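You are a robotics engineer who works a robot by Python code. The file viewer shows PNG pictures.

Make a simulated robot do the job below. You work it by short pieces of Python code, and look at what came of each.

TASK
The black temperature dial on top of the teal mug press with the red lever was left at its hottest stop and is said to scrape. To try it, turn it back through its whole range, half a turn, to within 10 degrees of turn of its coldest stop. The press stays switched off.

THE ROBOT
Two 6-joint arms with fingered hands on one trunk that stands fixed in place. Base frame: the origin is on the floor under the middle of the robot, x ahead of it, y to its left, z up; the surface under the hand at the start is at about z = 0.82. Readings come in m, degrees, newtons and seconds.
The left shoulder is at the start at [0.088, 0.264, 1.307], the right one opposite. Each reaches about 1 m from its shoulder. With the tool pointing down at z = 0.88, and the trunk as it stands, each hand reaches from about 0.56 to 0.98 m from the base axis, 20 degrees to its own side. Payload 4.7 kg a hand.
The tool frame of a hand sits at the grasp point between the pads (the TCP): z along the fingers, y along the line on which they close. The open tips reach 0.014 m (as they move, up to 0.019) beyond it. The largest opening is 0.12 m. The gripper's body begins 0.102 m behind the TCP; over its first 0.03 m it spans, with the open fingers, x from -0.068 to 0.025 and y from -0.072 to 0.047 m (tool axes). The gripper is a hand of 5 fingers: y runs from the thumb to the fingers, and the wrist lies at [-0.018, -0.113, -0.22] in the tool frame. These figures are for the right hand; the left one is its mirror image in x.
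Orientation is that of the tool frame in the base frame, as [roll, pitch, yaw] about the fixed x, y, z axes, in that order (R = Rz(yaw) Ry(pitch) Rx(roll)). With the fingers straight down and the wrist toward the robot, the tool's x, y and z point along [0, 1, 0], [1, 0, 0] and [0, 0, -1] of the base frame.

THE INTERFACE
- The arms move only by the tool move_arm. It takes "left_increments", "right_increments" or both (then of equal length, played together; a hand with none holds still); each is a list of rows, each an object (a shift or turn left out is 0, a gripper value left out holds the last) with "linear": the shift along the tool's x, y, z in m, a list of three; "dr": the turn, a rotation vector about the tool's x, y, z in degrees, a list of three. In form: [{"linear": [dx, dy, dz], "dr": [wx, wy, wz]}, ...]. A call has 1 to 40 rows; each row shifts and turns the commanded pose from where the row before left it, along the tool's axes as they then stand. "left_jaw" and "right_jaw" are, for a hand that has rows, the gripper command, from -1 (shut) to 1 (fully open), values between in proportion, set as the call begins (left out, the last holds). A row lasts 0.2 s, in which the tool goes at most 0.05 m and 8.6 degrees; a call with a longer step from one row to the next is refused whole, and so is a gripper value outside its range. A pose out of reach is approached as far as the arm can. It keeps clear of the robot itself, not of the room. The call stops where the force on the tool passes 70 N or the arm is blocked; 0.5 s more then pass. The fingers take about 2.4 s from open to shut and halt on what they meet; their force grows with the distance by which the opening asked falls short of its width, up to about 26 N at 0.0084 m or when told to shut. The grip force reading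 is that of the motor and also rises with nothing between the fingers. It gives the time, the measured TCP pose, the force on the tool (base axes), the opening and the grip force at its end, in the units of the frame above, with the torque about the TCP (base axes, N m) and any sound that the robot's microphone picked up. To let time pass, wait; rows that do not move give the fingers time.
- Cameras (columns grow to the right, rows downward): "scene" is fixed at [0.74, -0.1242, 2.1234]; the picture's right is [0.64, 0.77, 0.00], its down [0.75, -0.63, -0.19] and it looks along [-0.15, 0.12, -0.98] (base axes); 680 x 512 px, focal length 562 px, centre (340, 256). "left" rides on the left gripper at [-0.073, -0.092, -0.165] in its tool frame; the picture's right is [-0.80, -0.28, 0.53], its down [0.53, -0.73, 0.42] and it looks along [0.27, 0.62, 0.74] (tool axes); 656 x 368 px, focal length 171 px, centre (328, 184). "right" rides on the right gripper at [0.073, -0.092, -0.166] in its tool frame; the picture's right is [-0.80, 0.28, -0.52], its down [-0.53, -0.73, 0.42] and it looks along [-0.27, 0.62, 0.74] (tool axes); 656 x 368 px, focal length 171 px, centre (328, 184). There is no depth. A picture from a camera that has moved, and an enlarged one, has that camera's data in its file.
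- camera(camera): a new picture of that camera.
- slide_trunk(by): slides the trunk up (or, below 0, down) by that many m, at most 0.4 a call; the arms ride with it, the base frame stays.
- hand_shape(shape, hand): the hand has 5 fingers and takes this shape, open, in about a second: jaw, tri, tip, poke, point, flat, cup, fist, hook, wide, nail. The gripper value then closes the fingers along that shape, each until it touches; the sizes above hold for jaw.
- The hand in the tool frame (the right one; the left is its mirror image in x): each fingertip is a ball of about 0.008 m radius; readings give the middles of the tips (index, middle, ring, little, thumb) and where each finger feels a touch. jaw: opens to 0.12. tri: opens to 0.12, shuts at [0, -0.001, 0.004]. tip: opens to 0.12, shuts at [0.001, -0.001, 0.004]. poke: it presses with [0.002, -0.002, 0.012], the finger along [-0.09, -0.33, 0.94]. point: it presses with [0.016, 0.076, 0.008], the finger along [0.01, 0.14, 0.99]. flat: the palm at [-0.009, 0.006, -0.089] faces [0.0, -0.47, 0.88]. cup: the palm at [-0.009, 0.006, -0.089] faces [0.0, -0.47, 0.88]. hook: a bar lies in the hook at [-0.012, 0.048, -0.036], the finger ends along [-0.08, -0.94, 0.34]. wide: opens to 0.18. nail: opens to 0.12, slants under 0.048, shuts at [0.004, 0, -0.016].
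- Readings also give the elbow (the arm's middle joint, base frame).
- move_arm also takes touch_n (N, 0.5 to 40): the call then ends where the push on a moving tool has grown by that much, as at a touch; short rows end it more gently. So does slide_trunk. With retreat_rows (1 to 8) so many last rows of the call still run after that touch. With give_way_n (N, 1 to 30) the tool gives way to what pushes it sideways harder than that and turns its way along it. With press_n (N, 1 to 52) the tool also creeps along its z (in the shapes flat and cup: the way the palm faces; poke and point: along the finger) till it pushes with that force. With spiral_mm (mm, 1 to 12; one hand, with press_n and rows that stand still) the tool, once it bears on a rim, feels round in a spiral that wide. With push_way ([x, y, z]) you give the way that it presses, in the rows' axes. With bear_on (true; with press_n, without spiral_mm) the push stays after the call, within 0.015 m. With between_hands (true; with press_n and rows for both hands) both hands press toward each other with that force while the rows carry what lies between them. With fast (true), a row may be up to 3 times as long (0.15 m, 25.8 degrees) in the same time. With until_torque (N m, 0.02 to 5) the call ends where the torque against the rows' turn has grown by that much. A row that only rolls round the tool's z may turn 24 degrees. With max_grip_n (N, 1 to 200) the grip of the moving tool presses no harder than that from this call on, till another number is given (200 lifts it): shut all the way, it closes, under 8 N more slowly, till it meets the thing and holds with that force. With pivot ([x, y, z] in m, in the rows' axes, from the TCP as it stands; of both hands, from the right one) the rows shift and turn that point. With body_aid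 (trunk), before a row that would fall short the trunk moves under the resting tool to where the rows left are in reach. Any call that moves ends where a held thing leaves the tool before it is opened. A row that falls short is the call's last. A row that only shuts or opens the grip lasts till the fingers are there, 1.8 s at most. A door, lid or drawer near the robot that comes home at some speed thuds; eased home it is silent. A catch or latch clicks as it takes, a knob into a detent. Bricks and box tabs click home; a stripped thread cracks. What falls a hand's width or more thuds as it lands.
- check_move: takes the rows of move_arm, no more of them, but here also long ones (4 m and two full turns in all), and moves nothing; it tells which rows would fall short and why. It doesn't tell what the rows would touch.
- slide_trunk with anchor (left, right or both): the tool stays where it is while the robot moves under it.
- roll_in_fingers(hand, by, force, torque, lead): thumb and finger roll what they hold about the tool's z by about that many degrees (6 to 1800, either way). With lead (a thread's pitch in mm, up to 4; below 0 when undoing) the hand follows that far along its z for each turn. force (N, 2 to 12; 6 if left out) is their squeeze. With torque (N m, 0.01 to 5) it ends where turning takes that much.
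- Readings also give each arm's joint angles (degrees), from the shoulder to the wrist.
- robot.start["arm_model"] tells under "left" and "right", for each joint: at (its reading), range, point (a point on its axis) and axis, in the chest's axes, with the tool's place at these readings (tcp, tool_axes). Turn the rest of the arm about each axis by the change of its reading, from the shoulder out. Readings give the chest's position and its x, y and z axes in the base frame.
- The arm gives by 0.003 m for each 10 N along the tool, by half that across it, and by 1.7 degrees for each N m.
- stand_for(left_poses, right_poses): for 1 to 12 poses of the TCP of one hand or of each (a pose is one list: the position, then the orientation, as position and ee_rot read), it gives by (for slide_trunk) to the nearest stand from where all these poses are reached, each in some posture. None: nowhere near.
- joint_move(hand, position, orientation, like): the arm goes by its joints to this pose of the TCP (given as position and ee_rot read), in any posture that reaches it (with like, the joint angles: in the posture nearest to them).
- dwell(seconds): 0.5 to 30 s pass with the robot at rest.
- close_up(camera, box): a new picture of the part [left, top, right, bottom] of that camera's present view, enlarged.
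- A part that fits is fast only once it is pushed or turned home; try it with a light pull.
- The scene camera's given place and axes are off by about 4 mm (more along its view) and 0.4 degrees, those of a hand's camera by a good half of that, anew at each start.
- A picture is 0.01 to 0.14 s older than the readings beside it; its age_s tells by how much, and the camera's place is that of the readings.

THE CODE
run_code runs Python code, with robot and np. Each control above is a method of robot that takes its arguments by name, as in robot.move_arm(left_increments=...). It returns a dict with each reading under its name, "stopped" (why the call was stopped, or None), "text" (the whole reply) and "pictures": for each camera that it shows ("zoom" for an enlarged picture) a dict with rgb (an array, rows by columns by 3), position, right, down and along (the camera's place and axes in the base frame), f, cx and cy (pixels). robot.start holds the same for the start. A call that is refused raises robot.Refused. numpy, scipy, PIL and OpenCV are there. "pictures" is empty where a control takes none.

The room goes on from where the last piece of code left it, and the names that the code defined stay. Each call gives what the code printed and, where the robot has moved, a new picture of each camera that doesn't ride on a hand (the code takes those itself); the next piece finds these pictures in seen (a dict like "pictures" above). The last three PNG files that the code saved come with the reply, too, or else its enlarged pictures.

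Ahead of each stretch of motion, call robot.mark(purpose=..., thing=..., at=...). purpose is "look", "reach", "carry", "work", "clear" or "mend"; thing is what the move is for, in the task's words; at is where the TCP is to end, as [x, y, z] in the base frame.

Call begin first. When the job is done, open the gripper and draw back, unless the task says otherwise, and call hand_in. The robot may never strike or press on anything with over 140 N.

Request:
begin()

```text
The code runs in /workdir/runs/start0.
time: 0.0
left_position: [0.6889, 0.4965, 1.2536]
left_ee_rot: [-180.0, 0.0, 90.0]
left_force: [-0.1, -0.2, 0.5]
left_torque: [-0.02, -0.02, 0.01]
left_grip_width: 0.1195
left_gripper_force: 0.0
left_shape: jaw
left_fingertips: [[-0.0067, 0.0678, 0.0042], [0.013, 0.0678, 0.0049], [0.033, 0.0694, -0.001], [0.0517, 0.0672, -0.0214], [-0.0005, -0.0686, 0.0023]]
left_joint angles: [53.2, 58.0, 0.0, 93.3, 55.7, -106.3, 17.0]
left_elbow: [0.3681, 0.5789, 1.2291]
right_position: [0.5154, -0.4793, 1.2146]
right_ee_rot: [-179.8, 0.0, 90.0]
right_force: [0.4, -0.1, -0.1]
right_torque: [0.01, 0.02, -0.02]
right_grip_width: 0.1197
right_gripper_force: 0.0
right_shape: jaw
right_fingertips: [[0.0074, 0.0679, 0.0043], [-0.0126, 0.068, 0.0049], [-0.0339, 0.0683, 0.0005], [-0.0516, 0.067, -0.0221], [0.0001, -0.0686, 0.0026]]
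right_joint angles: [22.2, 93.9, 0.0, 124.6, 81.6, -76.6, 42.4]
right_elbow: [0.1482, -0.6896, 1.3471]
trunk travel left (down, up): [-0.775, 0.165]
chest position: [0.0044, -0.0003, 1.2978]
chest axes: [[1.0, 0.0002, -0.0037], [-0.0002, 1.0, 0.0003], [0.0037, -0.0003, 1.0]]
at 0 s; pictures: scene
```

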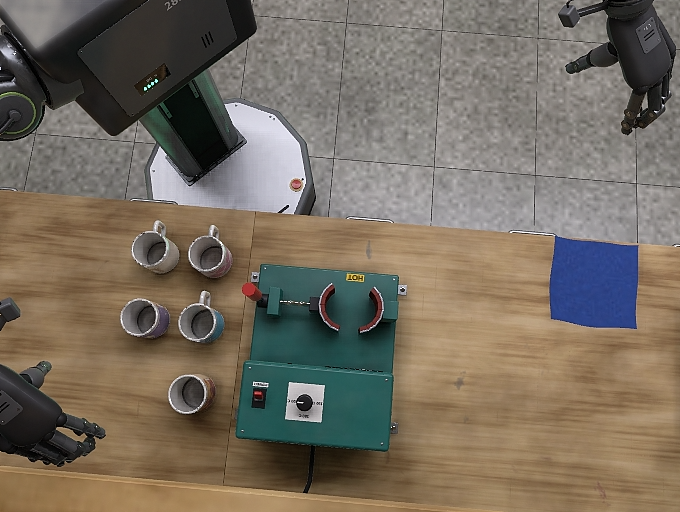

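```python
print(robot.start.keys())
print(robot.start['arm_model'])
from PIL import Image
r=robot.close_up(camera='scene',box=[265,365,345,435]); print(r['text'])
z=r['pictures']['zoom']; Image.fromarray(z['rgb']).save('dial0.png')
print({k:v for k,v in z.items() if k!='rgb'})
r=robot.close_up(camera='scene',box=[210,245,430,470]); Image.fromarray(r['pictures']['zoom']['rgb']).save('press0.png')
a=robot.camera(camera='right'); b=robot.camera(camera='left')
Image.fromarray(np.vstack([a['pictures']['right']['rgb'],b['pictures']['left']['rgb']])).save('hands0.png')
R0=a['pictures']['right'];L0=b['pictures']['left']
S0=robot.start['pictures']['scene']
for p in (R0,L0,S0): print({k:v for k,v in p.items() if k!='rgb'})
```

```text
dict_keys(['stopped', 'text', 'time', 'left_position', 'left_ee_rot', 'left_force', 'left_torque', 'left_grip_width', 'left_gripper_force', 'left_shape', 'left_fingertips', 'left_joint angles', 'left_elbow', 'right_position', 'right_ee_rot', 'right_force', 'right_torque', 'right_grip_width', 'right_gripper_force', 'right_shape', 'right_fingertips', 'right_joint angles', 'right_elbow', 'trunk travel left (down, up)', 'chest position', 'chest axes', 'pictures', 'arm_model'])
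{'left': {'at': [53.23, 58.02, 0.0, 93.33, 55.66, -106.3, 16.98], 'range': [[-66.0, 170.0], [-23.0, 147.0], [0.0, 0.0], [2.0, 144.0], [-164.0, 164.0], [-115.0, 115.0], [-172.0, 172.0]], 'point': [[0.0652, 0.1916, 0.0005], [0.0831, 0.2645, 0.0091], [0.1608, 0.3617, -0.0213], [0.3615, 0.5807, -0.0674], [0.4406, 0.5755, 0.0077], [0.5647, 0.5134, 0.1807], [0.5981, 0.5134, 0.137]], 'axis': [[0.0011, -0.9554, -0.2953], [0.5958, -0.2365, 0.7675], [0.0, 0.0, 0.0], [0.5259, -0.6073, -0.5954], [-0.5595, 0.2802, -0.78], [-0.2322, -0.9564, -0.177], [-0.6066, 0.0002, 0.795]], 'slides': [False, False, False, False, False, False, False], 'tcp': [0.6794, 0.4955, -0.0389], 'tool_axes': [[0.0001, 1.0, -0.0001], [1.0, -0.0001, 0.006], [0.006, -0.0001, -1.0]]}, 'right': {'at': [22.17, 93.88, 0.0, 124.61, 81.6, -76.59, 42.38], 'range': [[-66.0, 170.0], [-23.0, 147.0], [0.0, 0.0], [2.0, 144.0], [-164.0, 164.0], [-115.0, 115.0], [-172.0, 172.0]], 'point': [[0.0652, -0.1909, 0.0006], [0.0736, -0.266, 0.0023], [0.0847, -0.3932, 0.0131], [0.1405, -0.6862, 0.0501], [0.2341, -0.6422, 0.0853], [0.392, -0.4968, 0.141], [0.4253, -0.4968, 0.0973]], 'axis': [[-0.0011, -0.9553, 0.2958], [-0.9248, -0.1116, -0.3638], [0.0, 0.0, 0.0], [-0.3706, 0.0466, 0.9276], [0.7119, 0.6557, 0.2515], [0.5359, -0.7387, 0.4088], [0.6065, 0.0, -0.7951]], 'slides': [False, False, False, False, False, False, False], 'tcp': [0.5067, -0.479, -0.0786], 'tool_axes': [[0.0, 1.0, 0.0], [1.0, 0.0, 0.0059], [0.0059, 0.0, -1.0]]}}
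7.31 times; it has an f, cx and cy of its own
{'position': array([ 0.74  , -0.1242,  2.1234]), 'right': array([0.6425, 0.7663, 0.    ]), 'down': array([ 0.7524, -0.6309, -0.1893]), 'along': array([-0.1451,  0.1216, -0.9819]), 'f': 4109.3, 'cx': 596.0, 'cy': -797.3, 'age_s': 0.088}
{'position': array([ 0.4234, -0.4055,  1.3808]), 'right': array([ 0.2822, -0.8036,  0.5241]), 'down': array([-0.7327, -0.5332, -0.423 ]), 'along': array([ 0.6194, -0.2646, -0.7391]), 'f': 170.9, 'cx': 328.0, 'cy': 184.0, 'age_s': 0.087}
{'position': array([0.5977, 0.4219, 1.4196]), 'right': array([-0.2793, -0.8034, -0.5259]), 'down': array([-0.7325,  0.5324, -0.4243]), 'along': array([ 0.6209,  0.2667, -0.7372]), 'f': 170.9, 'cx': 328.0, 'cy': 184.0, 'age_s': 0.073}
{'position': array([ 0.74  , -0.1242,  2.1234]), 'right': array([0.6425, 0.7663, 0.    ]), 'down': array([ 0.7524, -0.6309, -0.1893]), 'along': array([-0.1451,  0.1216, -0.9819]), 'f': 561.8, 'cx': 340.0, 'cy': 256.0, 'age_s': 0.088}
at 0 s; pictures: dial0.png, press0.png, hands0.png
```

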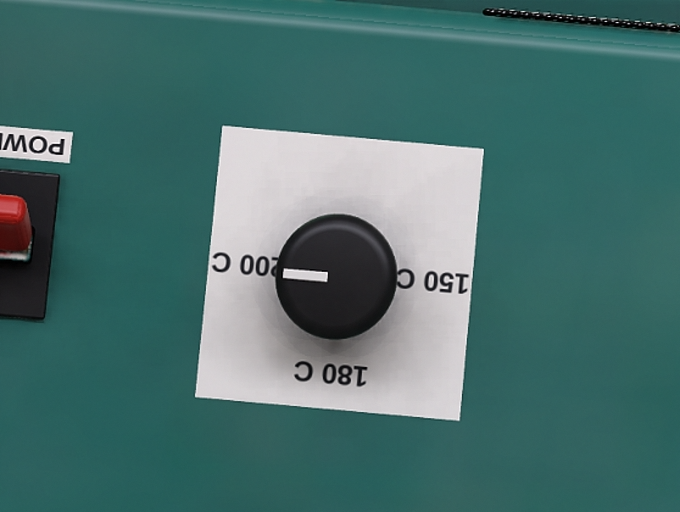

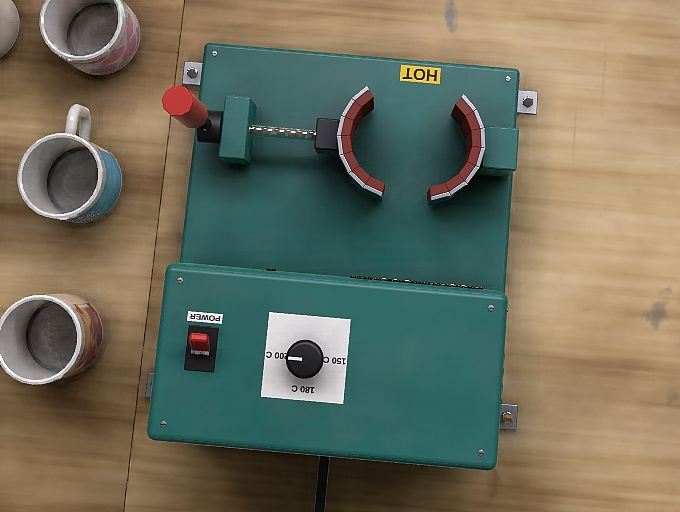

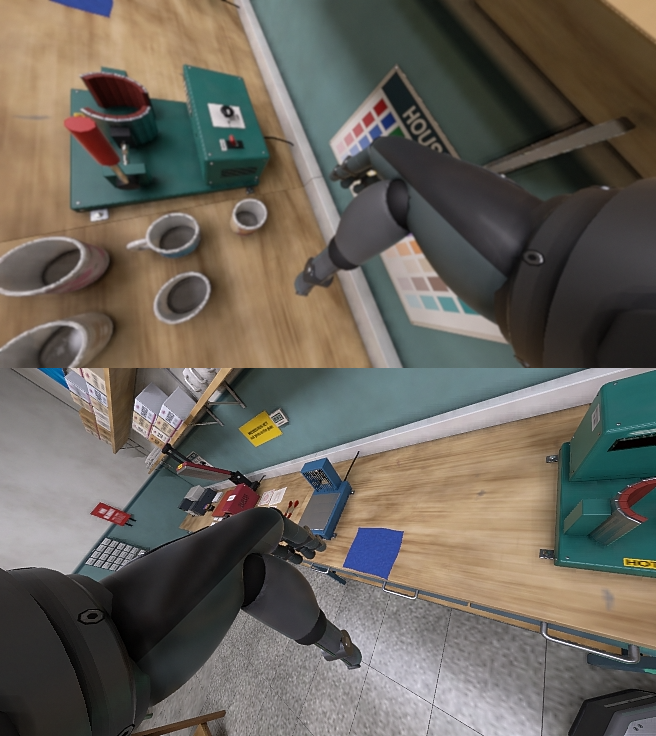

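```python
Z0=z
r=robot.close_up(camera='right',box=[190,85,270,165]); ZR=r['pictures']['zoom']; Image.fromarray(ZR['rgb']).save('zr.png'); print(r['text'],{k:v for k,v in ZR.items() if k!='rgb'},ZR['rgb'].shape)
r=robot.close_up(camera='right',box=[50,40,310,240]); ZR2=r['pictures']['zoom']; Image.fromarray(ZR2['rgb']).save('zr2.png'); print(r['text'],{k:v for k,v in ZR2.items() if k!='rgb'})
Image.fromarray(R0['rgb']).resize((1312,736),Image.LANCZOS).save('r0.png')
```

```text
4.60 times; it has an f, cx and cy of its own {'position': array([ 0.4234, -0.4055,  1.3808]), 'right': array([ 0.2822, -0.8036,  0.5241]), 'down': array([-0.7327, -0.5332, -0.423 ]), 'along': array([ 0.6194, -0.2646, -0.7391]), 'f': 786.0, 'cx': 778.8, 'cy': 455.4, 'age_s': 0.087} (368, 656, 3)
1.84 times; it has an f, cx and cy of its own {'position': array([ 0.4234, -0.4055,  1.3808]), 'right': array([ 0.2822, -0.8036,  0.5241]), 'down': array([-0.7327, -0.5332, -0.423 ]), 'along': array([ 0.6194, -0.2646, -0.7391]), 'f': 314.4, 'cx': 600.3, 'cy': 265.0, 'age_s': 0.087}
at 0 s; pictures: zr.png, zr2.png, r0.png
```

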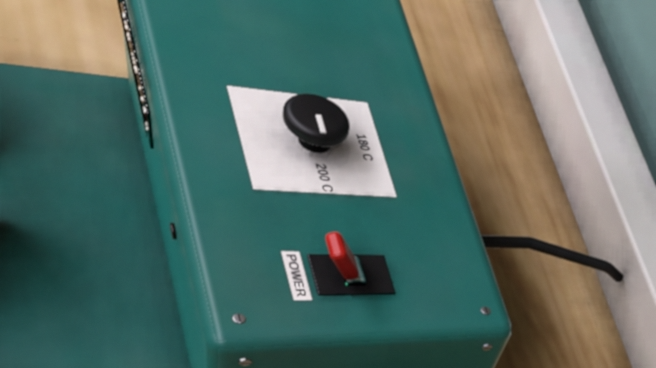

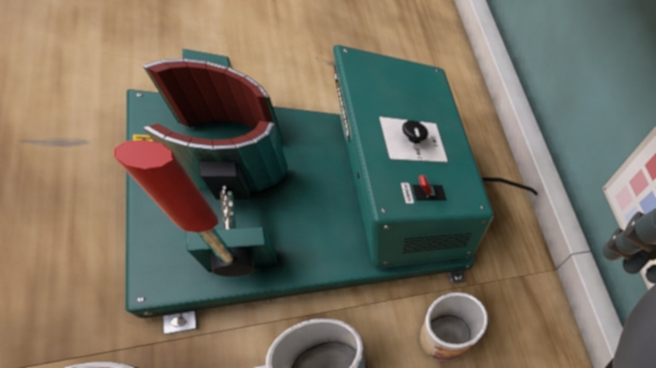

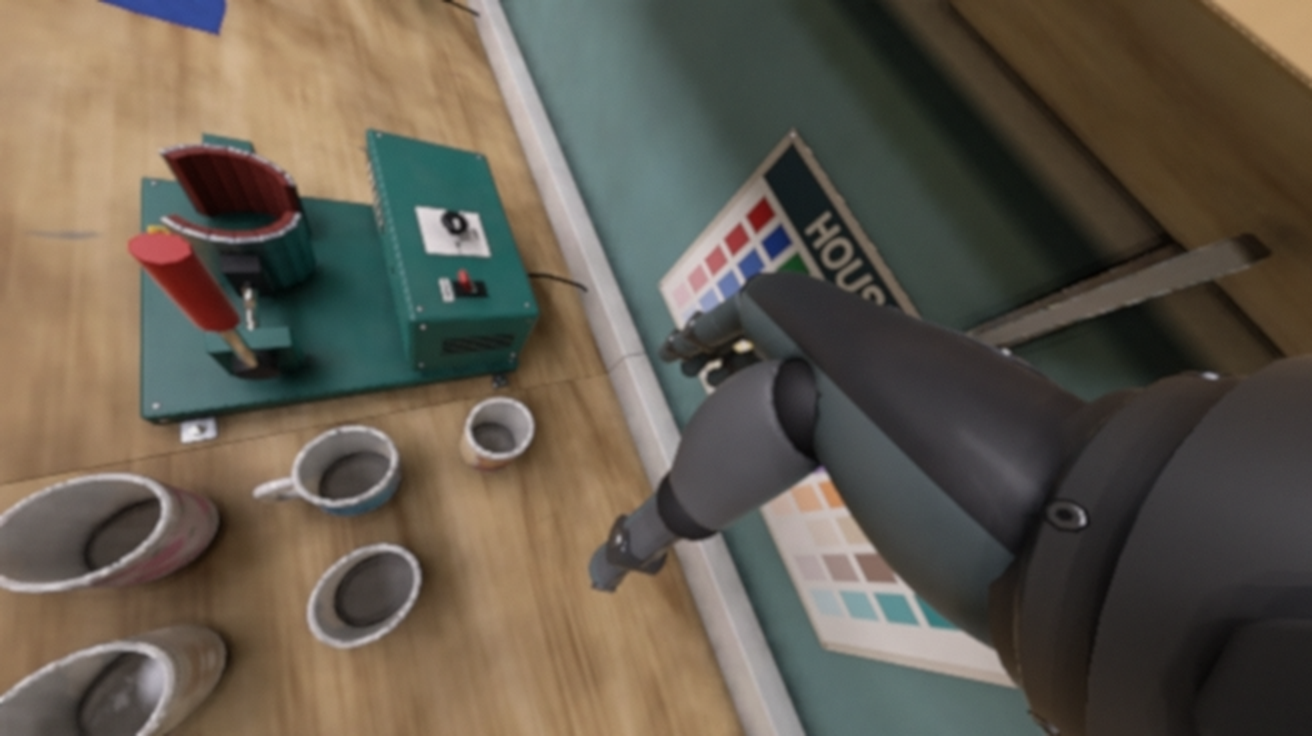

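```python
def ray(P,u,v):
    d=P['along']+P['right']*(u-P['cx'])/P['f']+P['down']*(v-P['cy'])/P['f']
    return np.array(P['position']),d/np.linalg.norm(d)
def tri(*rays):
    A=np.zeros((3,3));b=np.zeros(3)
    for o,d in rays:
        M=np.eye(3)-np.outer(d,d);A+=M;b+=M@o
    p=np.linalg.solve(A,b)
    return p,[round(float(np.linalg.norm(np.cross(p-o,d))),4) for o,d in rays]
def onz(P,u,v,z):
    o,d=ray(P,u,v);return o+d*(z-o[2])/d[2]
def proj(P,p):
    q=np.array(p)-P['position'];z=q@P['along']
    return np.array([P['cx']+P['f']*(q@P['right'])/z,P['cy']+P['f']*(q@P['down'])/z])
np.set_printoptions(precision=4,suppress=True)
pairs={'c1':((222,126),(253,189)),'c2':((484,149),(227,85)),'c3':((459,420),(367,102)),'c4':((195,397),(397,197)),
'ptr_in':((328,276),(318,114.5)),'ptr_out':((283,273),(323,132))}
T={}
for k,(a,b) in pairs.items():
    T[k],e=tri(ray(Z0,*a),ray(ZR,*b));print(k,T[k],e)
print('switch',tri(ray(Z0,5,205),ray(ZR,333,237)))
print('lever',tri(ray(S0,249,289),ray(R0,80,124)))
print('mug',tri(ray(S0,188,394),ray(R0,249.5,213)))
print('plate mid',np.mean([T['c%d'%i] for i in range(1,5)],0))
print([np.linalg.norm(T['c%d'%i]-T['c%d'%(i%4+1)]) for i in range(1,5)])
for zz in (0.95,0.96,0.97,0.98): print(zz,onz(Z0,336.5,276,zz), np.linalg.norm(onz(Z0,276,276,zz)-onz(Z0,397,276,zz)))
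```

```text
c1 [ 0.701  -0.2219  0.9953] [0.0016, 0.0016]
c2 [ 0.7508 -0.1721  0.9943] [0.0015, 0.0015]
c3 [ 0.8002 -0.2213  0.9946] [0.002, 0.002]
c4 [ 0.7509 -0.2711  0.9951] [0.0019, 0.0019]
ptr_in [ 0.7492 -0.2226  1.0177] [0.0017, 0.0017]
ptr_out [ 0.7411 -0.2311  1.0176] [0.0018, 0.0018]
switch (array([ 0.6814, -0.2752,  1.0245]), [0.0016, 0.0016])
lever (array([ 0.5258, -0.1659,  1.0838]), [0.0004, 0.0004])
mug (array([ 0.5827, -0.4018,  0.9264]), [0.0028, 0.0028])
plate mid [ 0.7507 -0.2216  0.9948]
[np.float64(0.07044083327730555), np.float64(0.0697590575426217), np.float64(0.07014258949089851), np.float64(0.0700943009924389)]
0.95 [ 0.7523 -0.2284  0.95  ] 0.03350157994657652
0.96 [ 0.7522 -0.2275  0.96  ] 0.03321607133956631
0.97 [ 0.7521 -0.2266  0.97  ] 0.03293056273255617
0.98 [ 0.752  -0.2257  0.98  ] 0.03264505412554592
at 0 s; pictures: none, as the robot has not moved
```

```python
n=np.array([1,-1,0])/2**.5; t=np.array([1,1,0])/2**.5
D=np.array([0.7512,-0.2216,1.0177])
w=onz(ZR,620,277,0.825); print('skirting',w,(w-D)@n)
for uv in [(270,70),(305,190),(365,367)]:
    w=onz(R0,*uv,0.82);print(w,(w-D)@n)
r=robot.close_up(camera='scene',box=[0,380,340,512]); ZS=r['pictures']['zoom']; Image.fromarray(ZS['rgb']).save('zs.png'); print(ZS['rgb'].shape,{k:v for k,v in ZS.items() if k!='rgb'})
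r=robot.close_up(camera='right',box=[440,0,656,200]); ZR3=r['pictures']['zoom']; Image.fromarray(ZR3['rgb']).save('zr3.png');print({k:v for k,v in ZR3.items() if k!='rgb'})
r=robot.close_up(camera='right',box=[210,100,246,124]); ZR4=r['pictures']['zoom']; Image.fromarray(ZR4['rgb']).save('zr4.png');print({k:v for k,v in ZR4.items() if k!='rgb'})
```

```text
skirting [ 0.9641 -0.3916  0.825 ] 0.27075767620748675
[ 1.3178 -0.0841  0.82  ] 0.3033979294146649
[ 0.8014 -0.5246  0.82  ] 0.24976624497142658
[ 0.3693 -0.9304  0.82  ] 0.2311410135959555
(512, 680, 3) {'position': array([ 0.74  , -0.1242,  2.1234]), 'right': array([0.6425, 0.7663, 0.    ]), 'down': array([ 0.7524, -0.6309, -0.1893]), 'along': array([-0.1451,  0.1216, -0.9819]), 'f': 1123.6, 'cx': 680.0, 'cy': 0.0, 'age_s': 0.088}
{'position': array([ 0.4234, -0.4055,  1.3808]), 'right': array([ 0.2822, -0.8036,  0.5241]), 'down': array([-0.7327, -0.5332, -0.423 ]), 'along': array([ 0.6194, -0.2646, -0.7391]), 'f': 314.4, 'cx': 52.5, 'cy': 338.6, 'age_s': 0.087}
{'position': array([ 0.4234, -0.4055,  1.3808]), 'right': array([ 0.2822, -0.8036,  0.5241]), 'down': array([-0.7327, -0.5332, -0.423 ]), 'along': array([ 0.6194, -0.2646, -0.7391]), 'f': 2619.9, 'cx': 1861.3, 'cy': 1288.0, 'age_s': 0.087}
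at 0 s; pictures: zs.png, zr3.png, zr4.png
```

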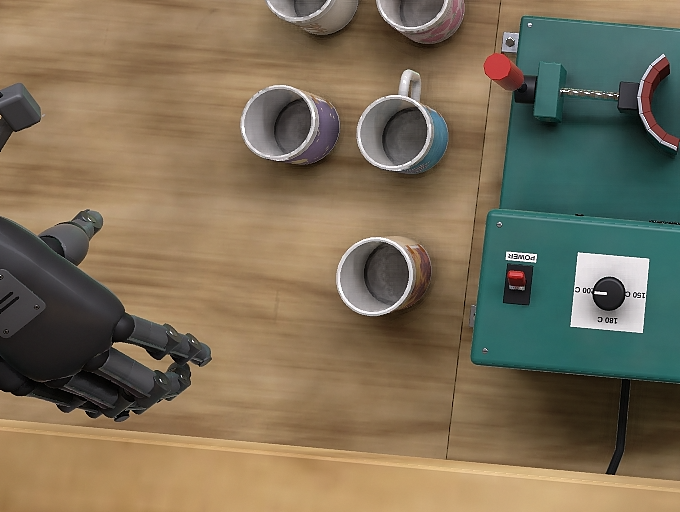

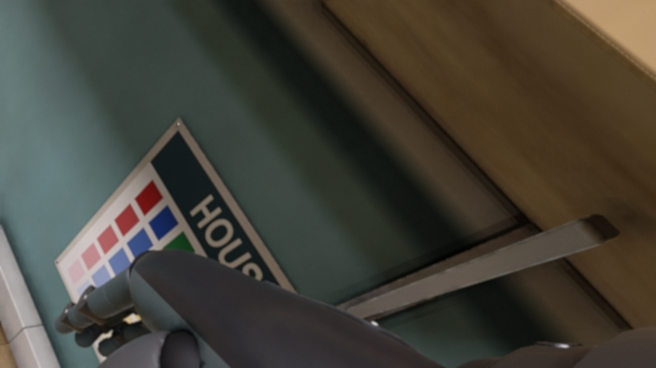

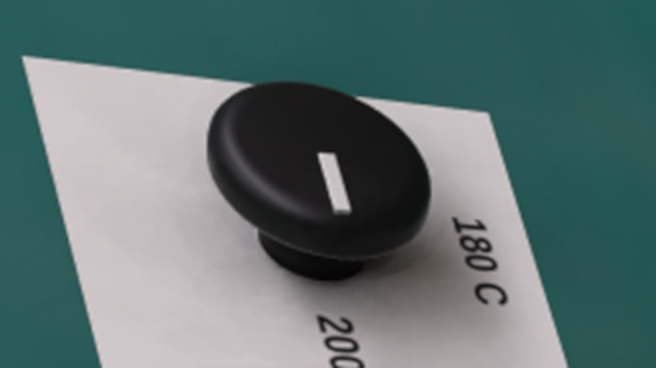

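```python
def plane(P,a,b):
    o,d1=ray(P,*a);_,d2=ray(P,*b);N=np.cross(d1,d2);N/=np.linalg.norm(N);return N,N@o
N1,c1=plane(S0,(0,467),(450,497)); 
N1,c1=plane(ZS,(0,424),(680,472))
N2,c2=plane(ZR3,(556,0),(656,84))
dv=np.cross(N1,N2);dv/=np.linalg.norm(dv);print('dir',dv)
p=np.linalg.solve(np.array([N1,N2,t]),[c1,c2,t@D]);print('shelf edge',p,(p-D)@n)
import cv2
def overlay(P,circles,name,s=1):
    im=P['rgb'].copy()
    for c,rad,col in circles:
        pts=np.array([proj(P,np.array(c)+rad*np.array([np.cos(a),np.sin(a),0])) for a in np.linspace(0,2*np.pi,90)])
        cv2.polylines(im,[(pts*16).astype(np.int32)],True,col,1,cv2.LINE_AA,4)
    Image.fromarray(im).save(name)
# plate centre as this camera sees it
cs=[onz(ZR,*pairs[k][1],0.9948) for k in ('c1','c2','c3','c4')];cR=np.mean(cs,0);print(cR,[np.linalg.norm(cs[i]-cs[i-1]) for i in range(4)])
cs=[onz(Z0,*pairs[k][0],0.9948) for k in ('c1','c2','c3','c4')];cS=np.mean(cs,0);print(cS,[np.linalg.norm(cs[i]-cs[i-1]) for i in range(4)])
overlay(ZR4,[([*cR[:2],1.0177],0.013,(255,0,0)),([*cR[:2],1.0147],0.016,(0,255,0)),([*cR[:2],1.0107],0.016,(0,255,255)),([*cR[:2],0.995],0.008,(255,255,0))],'ov.png')
overlay(Z0,[([*cS[:2],1.0147],0.016,(0,255,0))],'ov2.png')
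```

```text
dir [0.6916 0.7223 0.0024]
shelf edge [ 0.8006 -0.271   1.4309] 0.06981484892261557
[ 0.7497 -0.2203  0.9948] [np.float64(0.06985671978911544), np.float64(0.06945657814223896), np.float64(0.0693072997760177), np.float64(0.06967355207599826)]
[ 0.7517 -0.2231  0.9948] [np.float64(0.07031698386602553), np.float64(0.07052924392580373), np.float64(0.07020060571197463), np.float64(0.0702082956017413)]
at 0 s; pictures: ov.png, ov2.png
```

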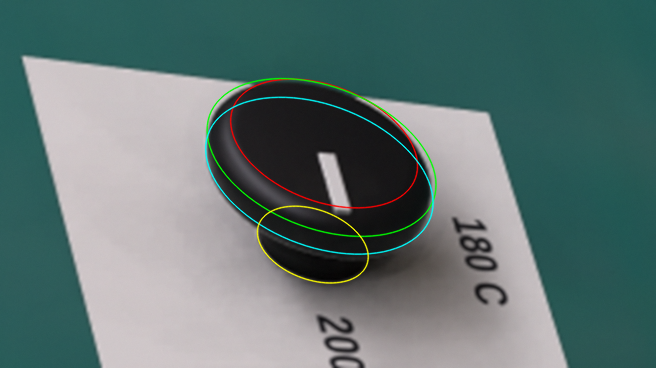

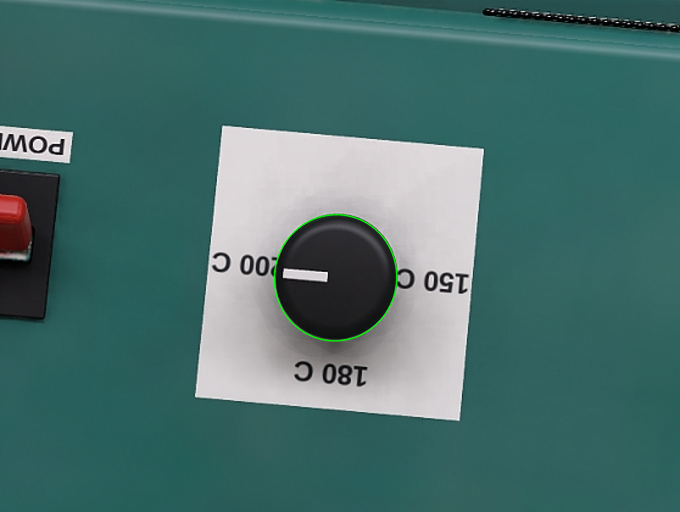

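```python
from scipy.spatial.transform import Rotation as Rot
from scipy.optimize import least_squares
M=robot.start['arm_model']['right']
Cp=np.array(robot.start['chest position']);Ca=np.array(robot.start['chest axes']).T
def fk(q,M=M):
    R=np.eye(3);p=np.zeros(3);pts=[]
    for i in range(7):
        pt=np.array(M['point'][i]);pts.append(R@pt+p)
        ax=np.array(M['axis'][i])
        if np.linalg.norm(ax)<.1: continue
        Ri=Rot.from_rotvec(ax/np.linalg.norm(ax)*np.radians(q[i]-M['at'][i])).as_matrix()
        p=p+R@(pt-Ri@pt);R=R@Ri
    tcp=R@np.array(M['tcp'])+p;Rt=R@np.array(M['tool_axes']).T
    return Cp+Ca@tcp,Ca@Rt,[Cp+Ca@x for x in pts]
def Rof(e): return Rot.from_euler('xyz',e,degrees=True).as_matrix()
def ik(p,R,q0,M=M):
    idx=[0,1,3,4,5,6]
    lo=np.array([M['range'][i][0] for i in idx]);hi=np.array([M['range'][i][1] for i in idx])
    def f(x):
        q=np.zeros(7);q[idx]=x;pp,RR,_=fk(q,M)
        return np.r_[(pp-p)*5,Rot.from_matrix(RR@R.T).as_rotvec()]
    s=least_squares(f,np.clip(np.array(q0)[idx],lo+.01,hi-.01),bounds=(lo,hi));q=np.zeros(7);q[idx]=s.x
    return q,np.linalg.norm(s.fun)
print(fk(M['at'])[0])
G=np.array([0.7505,-0.2215,1.016])
np.set_printoptions(precision=3,suppress=True,linewidth=160)
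for ys in (range(90,-76,-15),range(90,211,15)):
    q=M['at']
    for y in ys:
        q,e=ik(G,Rof([180,0,y]),q);pts=fk(q)[2]
        print(y,q.round(0),round(e,3),'elbow',pts[3],'n',round((pts[3]-D)@n,3),'wrist n',round((pts[5]-D)@n,3))
```

```text
[ 0.5109 -0.4792  1.2172]
90 [  44.   11.    0.   96.    8. -101.   13.] 0.0 elbow [ 0.401 -0.306  1.019] n -0.187 wrist n -0.068
75 [  44.    7.    0.   96.   -5. -104.   22.] 0.0 elbow [ 0.402 -0.277  1.017] n -0.207 wrist n -0.09
60 [  46.    4.    0.   93.  -17. -108.   32.] 0.0 elbow [ 0.406 -0.25   1.021] n -0.224 wrist n -0.105
45 [  48.    1.    0.   89.  -26. -111.   43.] 0.0 elbow [ 0.413 -0.228  1.031] n -0.235 wrist n -0.114
30 [  51.   -0.    0.   83.  -33. -115.   55.] 0.013 elbow [ 0.422 -0.212  1.045] n -0.24 wrist n -0.116
15 [  52.   -2.    0.   78.  -40. -115.   67.] 0.115 elbow [ 0.424 -0.196  1.051] n -0.25 wrist n -0.122
0 [  53.   -3.    0.   71.  -44. -115.   80.] 0.235 elbow [ 0.428 -0.186  1.06 ] n -0.253 wrist n -0.121
-15 [  82.    3.    0.   11.  -19. -115.  113.] 0.198 elbow [ 0.506 -0.168  1.261] n -0.211 wrist n -0.038
-30 [  86.    4.    0.    2.  -12. -114.  128.] 0.109 elbow [ 0.509 -0.167  1.292] n -0.21 wrist n -0.027
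-45 [  86.    6.    0.    2.   -6. -115.  141.] 0.053 elbow [ 0.511 -0.178  1.294] n -0.201 wrist n -0.011
-60 [  85.    7.    0.    2.    2. -115.  156.] 0.095 elbow [ 0.514 -0.191  1.295] n -0.19 wrist n 0.008
-75 [  85.    9.    0.    2.   11. -115.  170.] 0.13 elbow [ 0.516 -0.206  1.297] n -0.178 wrist n 0.029
90 [  44.   11.    0.   96.    8. -101.   13.] 0.0 elbow [ 0.401 -0.306  1.019] n -0.187 wrist n -0.068
105 [ 44.  15.   0.  94.  21. -98.   2.] 0.0 elbow [ 0.403 -0.334  1.026] n -0.167 wrist n -0.042
120 [ 45.  18.   0.  90.  33. -96. -10.] 0.0 elbow [ 0.408 -0.355  1.037] n -0.149 wrist n -0.013
135 [ 46.  20.   0.  85.  43. -96. -24.] 0.0 elbow [ 0.416 -0.367  1.053] n -0.134 wrist n 0.017
150 [ 49.  22.   0.  78.  52. -98. -38.] 0.0 elbow [ 0.429 -0.371  1.072] n -0.122 wrist n 0.046
165 [  53.   22.    0.   69.   58. -102.  -53.] 0.0 elbow [ 0.445 -0.367  1.094] n -0.114 wrist n 0.072
180 [  57.   22.    0.   60.   61. -107.  -69.] 0.0 elbow [ 0.462 -0.355  1.121] n -0.11 wrist n 0.092
195 [  62.   21.    0.   49.   60. -113.  -86.] 0.0 elbow [ 0.481 -0.338  1.152] n -0.109 wrist n 0.107
210 [  71.   19.    0.   28.   54. -115. -108.] 0.034 elbow [ 0.504 -0.308  1.212] n -0.113 wrist n 0.12
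at 0 s; pictures: none, as the robot has not moved
```

```python
mugs=[onz(S0,u,v,0.926) for u,v in [(188,394),(141,318),(198,324),(151,250),(206,255)]]
print(np.array(mugs))
lever=np.array([0.5258,-0.1659,1.0838])
def segd(p,a,b):
    s=np.clip((p-a)@(b-a)/((b-a)@(b-a)),0,1);return np.linalg.norm(p-a-s*(b-a))
for dz in (0,0.05,0.1):
    q=M['at']
    for y in (90,105,120,135,150):
        q,e=ik(G-[0,0,dz],Rof([180,0,y]),q);pts=[x+[0,0,dz] for x in fk(q)[2]]
        print(dz,y,q.round(0),round(e,3),'elbow',pts[3],pts[4],'lever',round(min(segd(lever,pts[3],pts[5]),segd(lever,pts[4],pts[5])),3))
r=robot.close_up(camera='scene',box=[0,0,340,256])
```

```text
[[ 0.584 -0.404  0.926]
 [ 0.394 -0.386  0.926]
 [ 0.482 -0.301  0.926]
 [ 0.289 -0.282  0.926]
 [ 0.374 -0.197  0.926]]
0 90 [  44.   11.    0.   96.    8. -101.   13.] 0.0 elbow [ 0.401 -0.306  1.019] [ 0.494 -0.287  1.074] lever 0.113
0 105 [ 44.  15.   0.  94.  21. -98.   2.] 0.0 elbow [ 0.403 -0.334  1.026] [ 0.497 -0.316  1.079] lever 0.143
0 120 [ 45.  18.   0.  90.  33. -96. -10.] 0.0 elbow [ 0.408 -0.355  1.037] [ 0.505 -0.34   1.086] lever 0.167
0 135 [ 46.  20.   0.  85.  43. -96. -24.] 0.0 elbow [ 0.416 -0.367  1.053] [ 0.516 -0.357  1.096] lever 0.185
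0 150 [ 49.  22.   0.  78.  52. -98. -38.] 0.0 elbow [ 0.429 -0.371  1.072] [ 0.532 -0.365  1.108] lever 0.196
0.05 90 [ 40.   9.   0.  94.   6. -95.  11.] 0.0 elbow [ 0.379 -0.3    1.044] [ 0.476 -0.282  1.09 ] lever 0.114
0.05 105 [ 40.  13.   0.  92.  19. -93.  -0.] 0.0 elbow [ 0.381 -0.327  1.051] [ 0.481 -0.311  1.095] lever 0.142
0.05 120 [ 41.  16.   0.  88.  31. -91. -13.] 0.0 elbow [ 0.388 -0.348  1.063] [ 0.489 -0.335  1.102] lever 0.167
0.05 135 [ 43.  19.   0.  83.  41. -92. -27.] 0.0 elbow [ 0.399 -0.361  1.079] [ 0.503 -0.352  1.113] lever 0.186
0.05 150 [ 46.  20.   0.  76.  50. -94. -42.] 0.0 elbow [ 0.414 -0.365  1.099] [ 0.52  -0.36   1.125] lever 0.197
0.1 90 [ 36.   8.   0.  91.   4. -89.  10.] 0.0 elbow [ 0.357 -0.294  1.075] [ 0.46  -0.278  1.109] lever 0.119
0.1 105 [ 36.  11.   0.  89.  17. -87.  -2.] 0.0 elbow [ 0.361 -0.32   1.082] [ 0.465 -0.307  1.113] lever 0.145
0.1 120 [ 38.  15.   0.  85.  29. -86. -16.] 0.0 elbow [ 0.37  -0.341  1.094] [ 0.475 -0.33   1.121] lever 0.169
0.1 135 [ 40.  17.   0.  80.  40. -87. -31.] 0.0 elbow [ 0.383 -0.354  1.11 ] [ 0.49  -0.347  1.132] lever 0.187
0.1 150 [ 43.  18.   0.  72.  48. -90. -46.] 0.0 elbow [ 0.401 -0.359  1.13 ] [ 0.509 -0.355  1.145] lever 0.2
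at 0 s; pictures: 011_zoom.png
```

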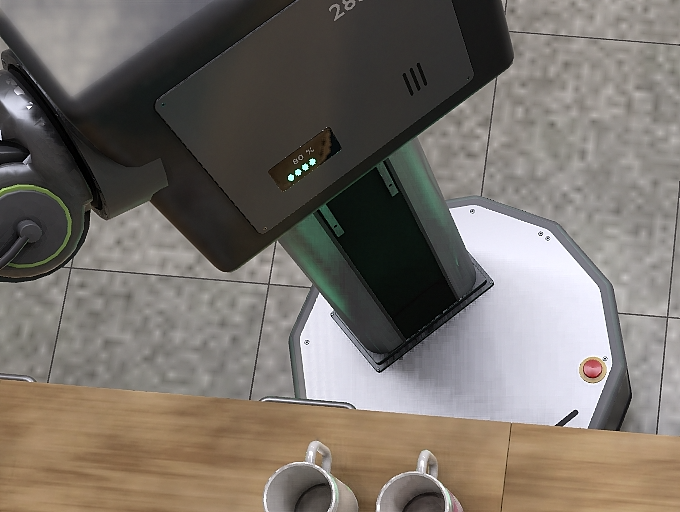

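```python
def rows_to(st,p1,R1,nrow,hand='right',ease=True):
    p0=np.array(st[hand+'_position']);R0_=Rof(st[hand+'_ee_rot'])
    rv=Rot.from_matrix(R0_.T@R1).as_rotvec();rows=[];pp=p0;RR=R0_
    for i in range(1,nrow+1):
        s=i/nrow
        if ease: s=0.5*s+0.5*(3*s*s-2*s**3)
        p=p0+(np.array(p1)-p0)*s;R=R0_@Rot.from_rotvec(rv*s).as_matrix()
        rows.append({'linear':(RR.T@(p-pp)).tolist(),'dr':np.degrees(Rot.from_matrix(RR.T@R).as_rotvec()).tolist()});pp=p;RR=R
    return rows
def show(r):
    print('stopped',r['stopped'])
    print('\n'.join(l for l in r['text'].split('\n') if not l.startswith('left_') and not l.startswith('chest axes')))
RG=Rof([180,0,125]);PRE=G+[0,0,0.06]
rows=rows_to(robot.start,PRE,RG,12)
c=robot.check_move(right_increments=rows);print(c['text'])
```

```text
every row is in reach
right fingertips at the last pose, as now bent (base frame): [[0.8, -0.177, 1.075], [0.812, -0.194, 1.074], [0.824, -0.21, 1.079], [0.833, -0.225, 1.101], [0.692, -0.262, 1.075]]
at 0 s; pictures: scene
```

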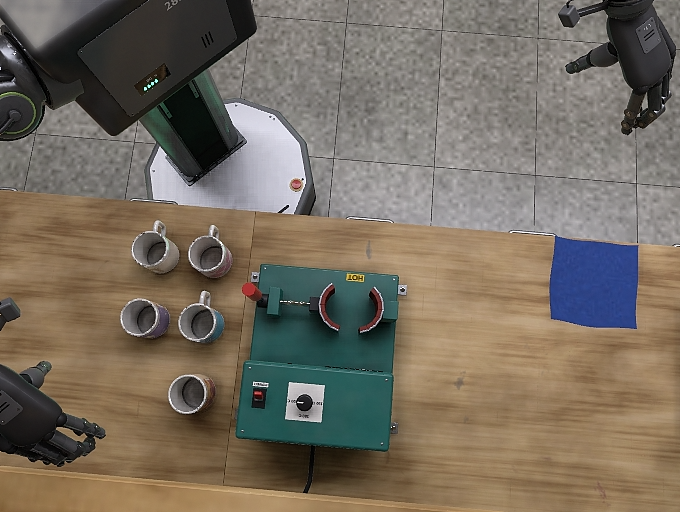

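```python
robot.mark(purpose='reach',thing='black temperature dial',at=PRE.tolist())
r=robot.hand_shape(shape='tip',hand='right');show(r)
r=robot.move_arm(right_increments=rows_to(r,PRE,RG,12),right_jaw=0.0);show(r);st=r
R1=robot.camera(camera='right')['pictures']['right']
Image.fromarray(R1['rgb']).resize((1312,736),Image.LANCZOS).save('r1.png')
u,v=proj(R1,D);print(u,v)
ZR5=robot.close_up(camera='right',box=[int(u-70),int(v-55),int(u+110),int(v+55)])['pictures']['zoom'];Image.fromarray(ZR5['rgb']).save('zr5.png')
```

```text
stopped None
time: 0.9
right_position: [0.5155, -0.4793, 1.2156]
right_ee_rot: [-179.7, 0.0, 90.0]
right_force: [0.2, 0.1, 0.2]
right_torque: [0.02, -0.01, 0.02]
right_grip_width: 0.1159
right_gripper_force: 0.1
right_shape: tip
right_fingertips: [[0.0013, 0.0632, 0.005], [-0.0112, -0.0043, -0.0503], [-0.0298, -0.0083, -0.0637], [-0.0435, -0.0104, -0.0657], [-0.0004, -0.0693, 0.002]]
right_joint angles: [22.2, 94.0, 0.0, 124.7, 81.7, -76.6, 42.5]
right_elbow: [0.1442, -0.6852, 1.3504]
trunk travel left (down, up): [-0.775, 0.165]
chest position: [0.0042, -0.0003, 1.2978]
stopped None
time: 4.7
right_position: [0.7483, -0.2214, 1.0766]
right_ee_rot: [179.8, 0.4, 124.9]
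right_force: [0.3, 0.0, 0.2]
right_torque: [0.0, 0.0, 0.01]
right_grip_width: 0.0598
right_gripper_force: 0.0
right_shape: tip
right_fingertips: [[0.0004, 0.0374, 0.0056], [-0.0107, -0.0041, -0.0566], [-0.0299, -0.0075, -0.0662], [-0.0427, -0.0098, -0.0729], [0.0001, -0.04, 0.0045]]
right_joint angles: [49.2, 21.5, 0.0, 92.4, 39.4, -101.6, -9.9]
right_elbow: [0.435, -0.3698, 1.0751]
right joints allow a turn about the tool's z of: [60.0, -60.0]
trunk travel left (down, up): [-0.775, 0.165]
chest position: [0.0067, 0.0016, 1.2975]
307.14184114879265 230.08277702650076
at 5 s; pictures: scene, r1.png, zr5.png
```

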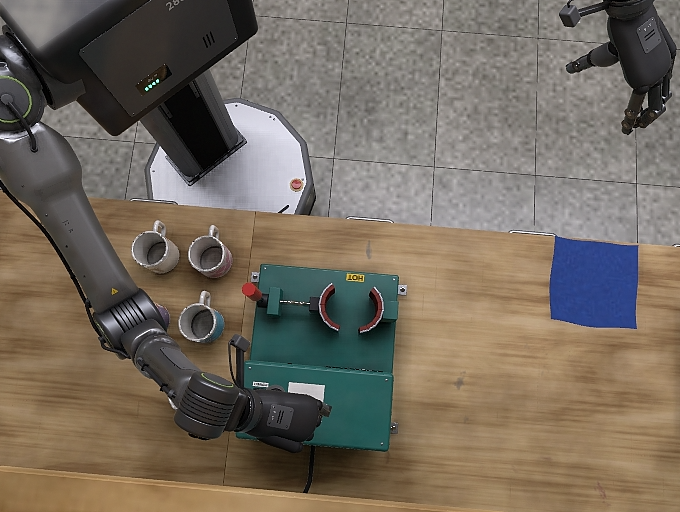

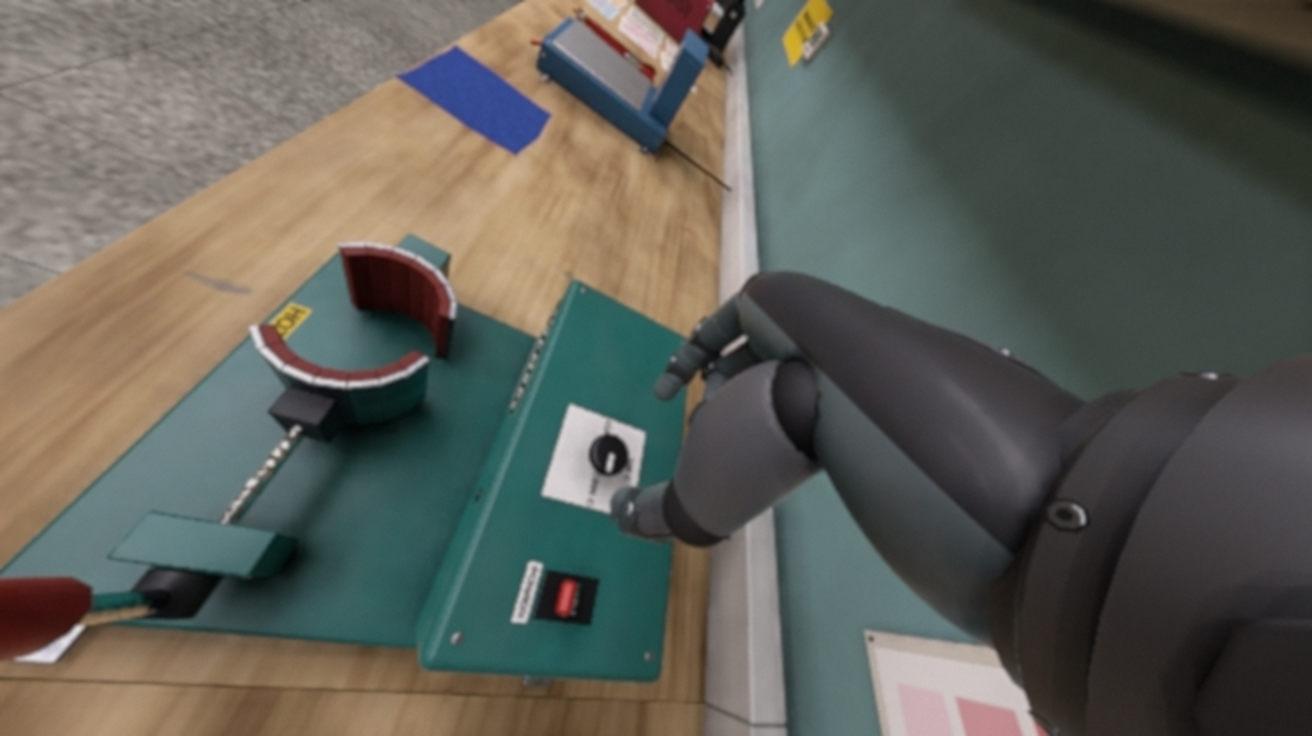

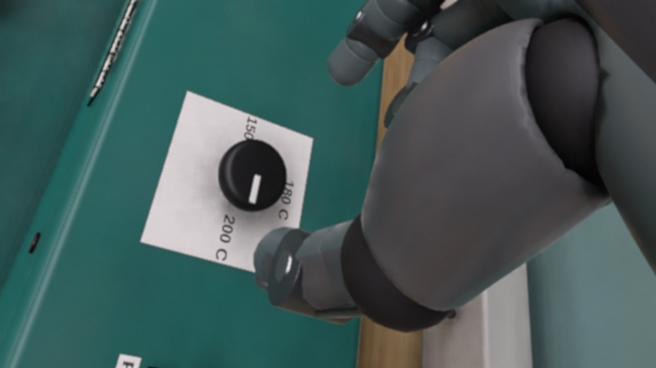

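```python
np.set_printoptions(precision=4,suppress=True,linewidth=160)
p5={'c1':(141,241.5),'c2':(187.5,91),'c3':(313,138),'ptr_in':(257.5,175),'ptr_out':(252.5,203)}
for k,uv in p5.items():
    a,b=pairs[k]
    print(k,'S+5',*tri(ray(Z0,*a),ray(ZR5,*uv)),'R+5',*tri(ray(ZR,*b),ray(ZR5,*uv)))
for zz in (0.99,0.995,1.0):
    c=[onz(ZR5,*p5[k],zz) for k in('c1','c2','c3')];print(zz,(c[0]+c[2])/2,np.linalg.norm(c[0]-c[1]),np.linalg.norm(c[2]-c[1]),onz(ZR5,252.5,175.5,zz+0.0178))
Rs=Rof(st['right_ee_rot']);tips=[np.array(st['right_position'])+Rs@np.array(f) for f in st['right_fingertips']]
im=ZR5['rgb'].copy()
for f in (tips[0],tips[4]):
    uv=proj(ZR5,f);rad=ZR5['f']*0.008/((f-ZR5['position'])@ZR5['along']);print(f,uv,rad)
    cv2.circle(im,tuple((uv*16).astype(int)),int(rad*16),(255,0,0),1,cv2.LINE_AA,4)
Image.fromarray(im).resize((1312,736),Image.LANCZOS).save('ov.png')
```

```text
c1 S+5 [ 0.7017 -0.2194  1.0056] [0.0029, 0.0029] R+5 [ 0.7067 -0.2166  0.9865] [0.0004, 0.0004]
c2 S+5 [ 0.7507 -0.1709  1.0011] [0.0023, 0.0023] R+5 [ 0.7572 -0.166   0.9859] [0.0003, 0.0003]
c3 S+5 [ 0.8007 -0.2195  0.9978] [0.0033, 0.0033] R+5 [ 0.8072 -0.2161  0.987 ] [0.0006, 0.0006]
ptr_in S+5 [ 0.7498 -0.2205  1.022 ] [0.0032, 0.0032] R+5 [ 0.7556 -0.2174  1.0098] [0.0004, 0.0004]
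ptr_out S+5 [ 0.7418 -0.2291  1.0215] [0.0031, 0.0031] R+5 [ 0.7466 -0.2264  1.0106] [0.0005, 0.0005]
0.99 [ 0.7558 -0.2166  0.99  ] 0.0702899990280087 0.07062153101440571 [ 0.7548 -0.2167  1.0078]
0.995 [ 0.7533 -0.2165  0.995 ] 0.06888194616286428 0.06920683688350823 [ 0.7521 -0.2166  1.0128]
1.0 [ 0.7507 -0.2164  1.    ] 0.06747389329771986 0.06779214275261067 [ 0.7493 -0.2165  1.0178]
[ 0.7788 -0.1997  1.0711] [348.3762  70.8257] 20.312486390151502
[ 0.7155 -0.2442  1.072 ] [285.6779 264.9653] 25.92229791404535
at 5 s; pictures: ov.png
```

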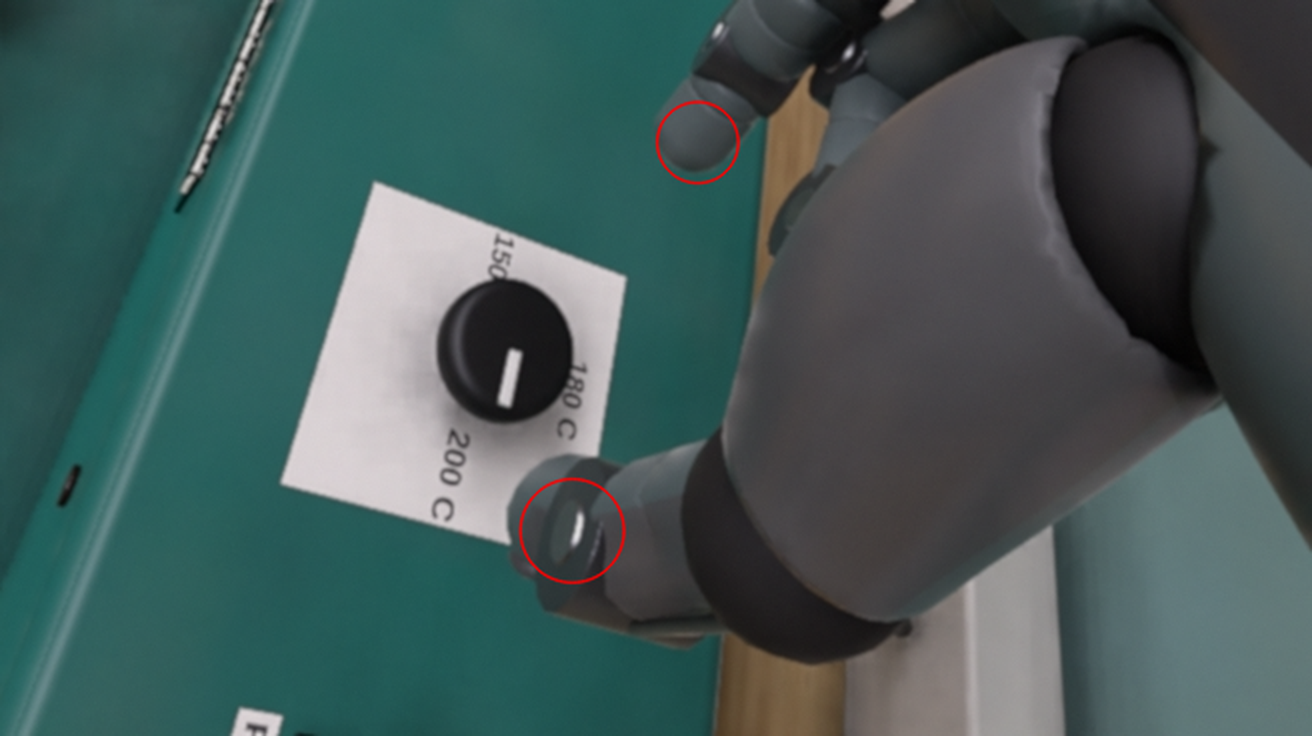

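```python
def cu(cam,box,name):
    P=robot.close_up(camera=cam,box=box)['pictures']['zoom'];Image.fromarray(P['rgb']).save(name);return P
A1=cu('right',[205,265,345,345],'a1.png')
A2=cu('right',[262,195,362,265],'a2.png')
A3=cu('right',[110,100,330,224],'a3.png')
```

```text
at 5 s; pictures: a1.png, a2.png, a3.png
```

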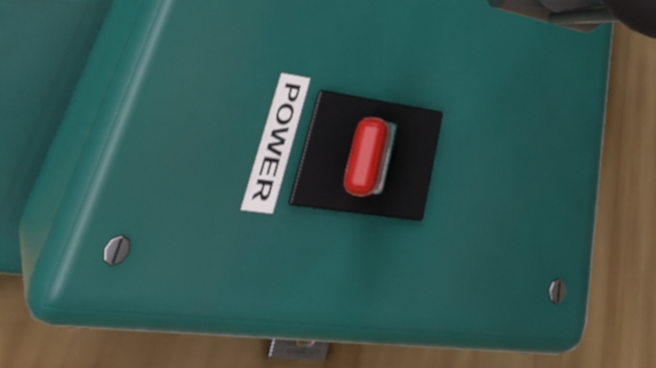

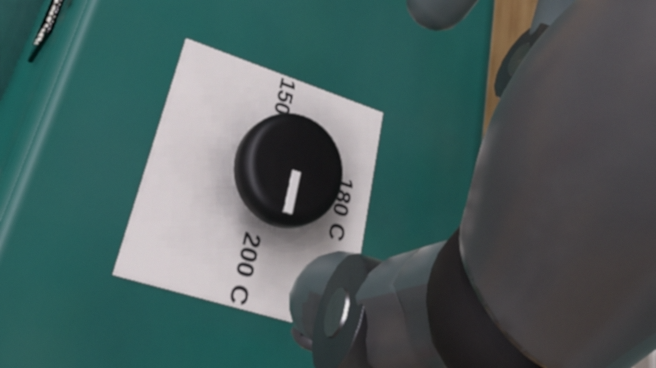

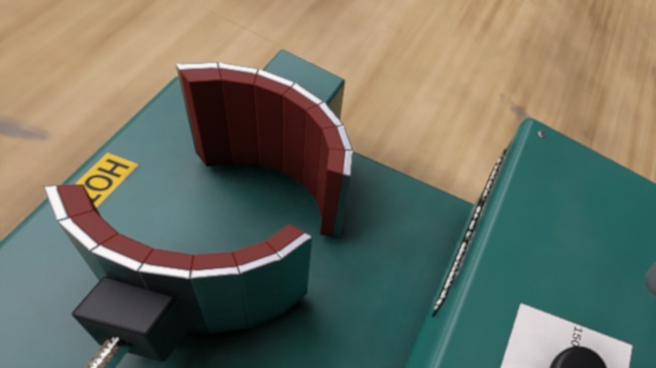

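```python
ZP=robot.close_up(camera='scene',box=[210,245,430,470])['pictures']['zoom']
ZC=cu('scene',[530,220,660,340],'zc.png')
A4=cu('right',[185,10,295,85],'a4.png')
ZL=cu('left',[520,0,656,230],'zl.png')
```

```text
at 5 s; pictures: zc.png, a4.png, zl.png
```

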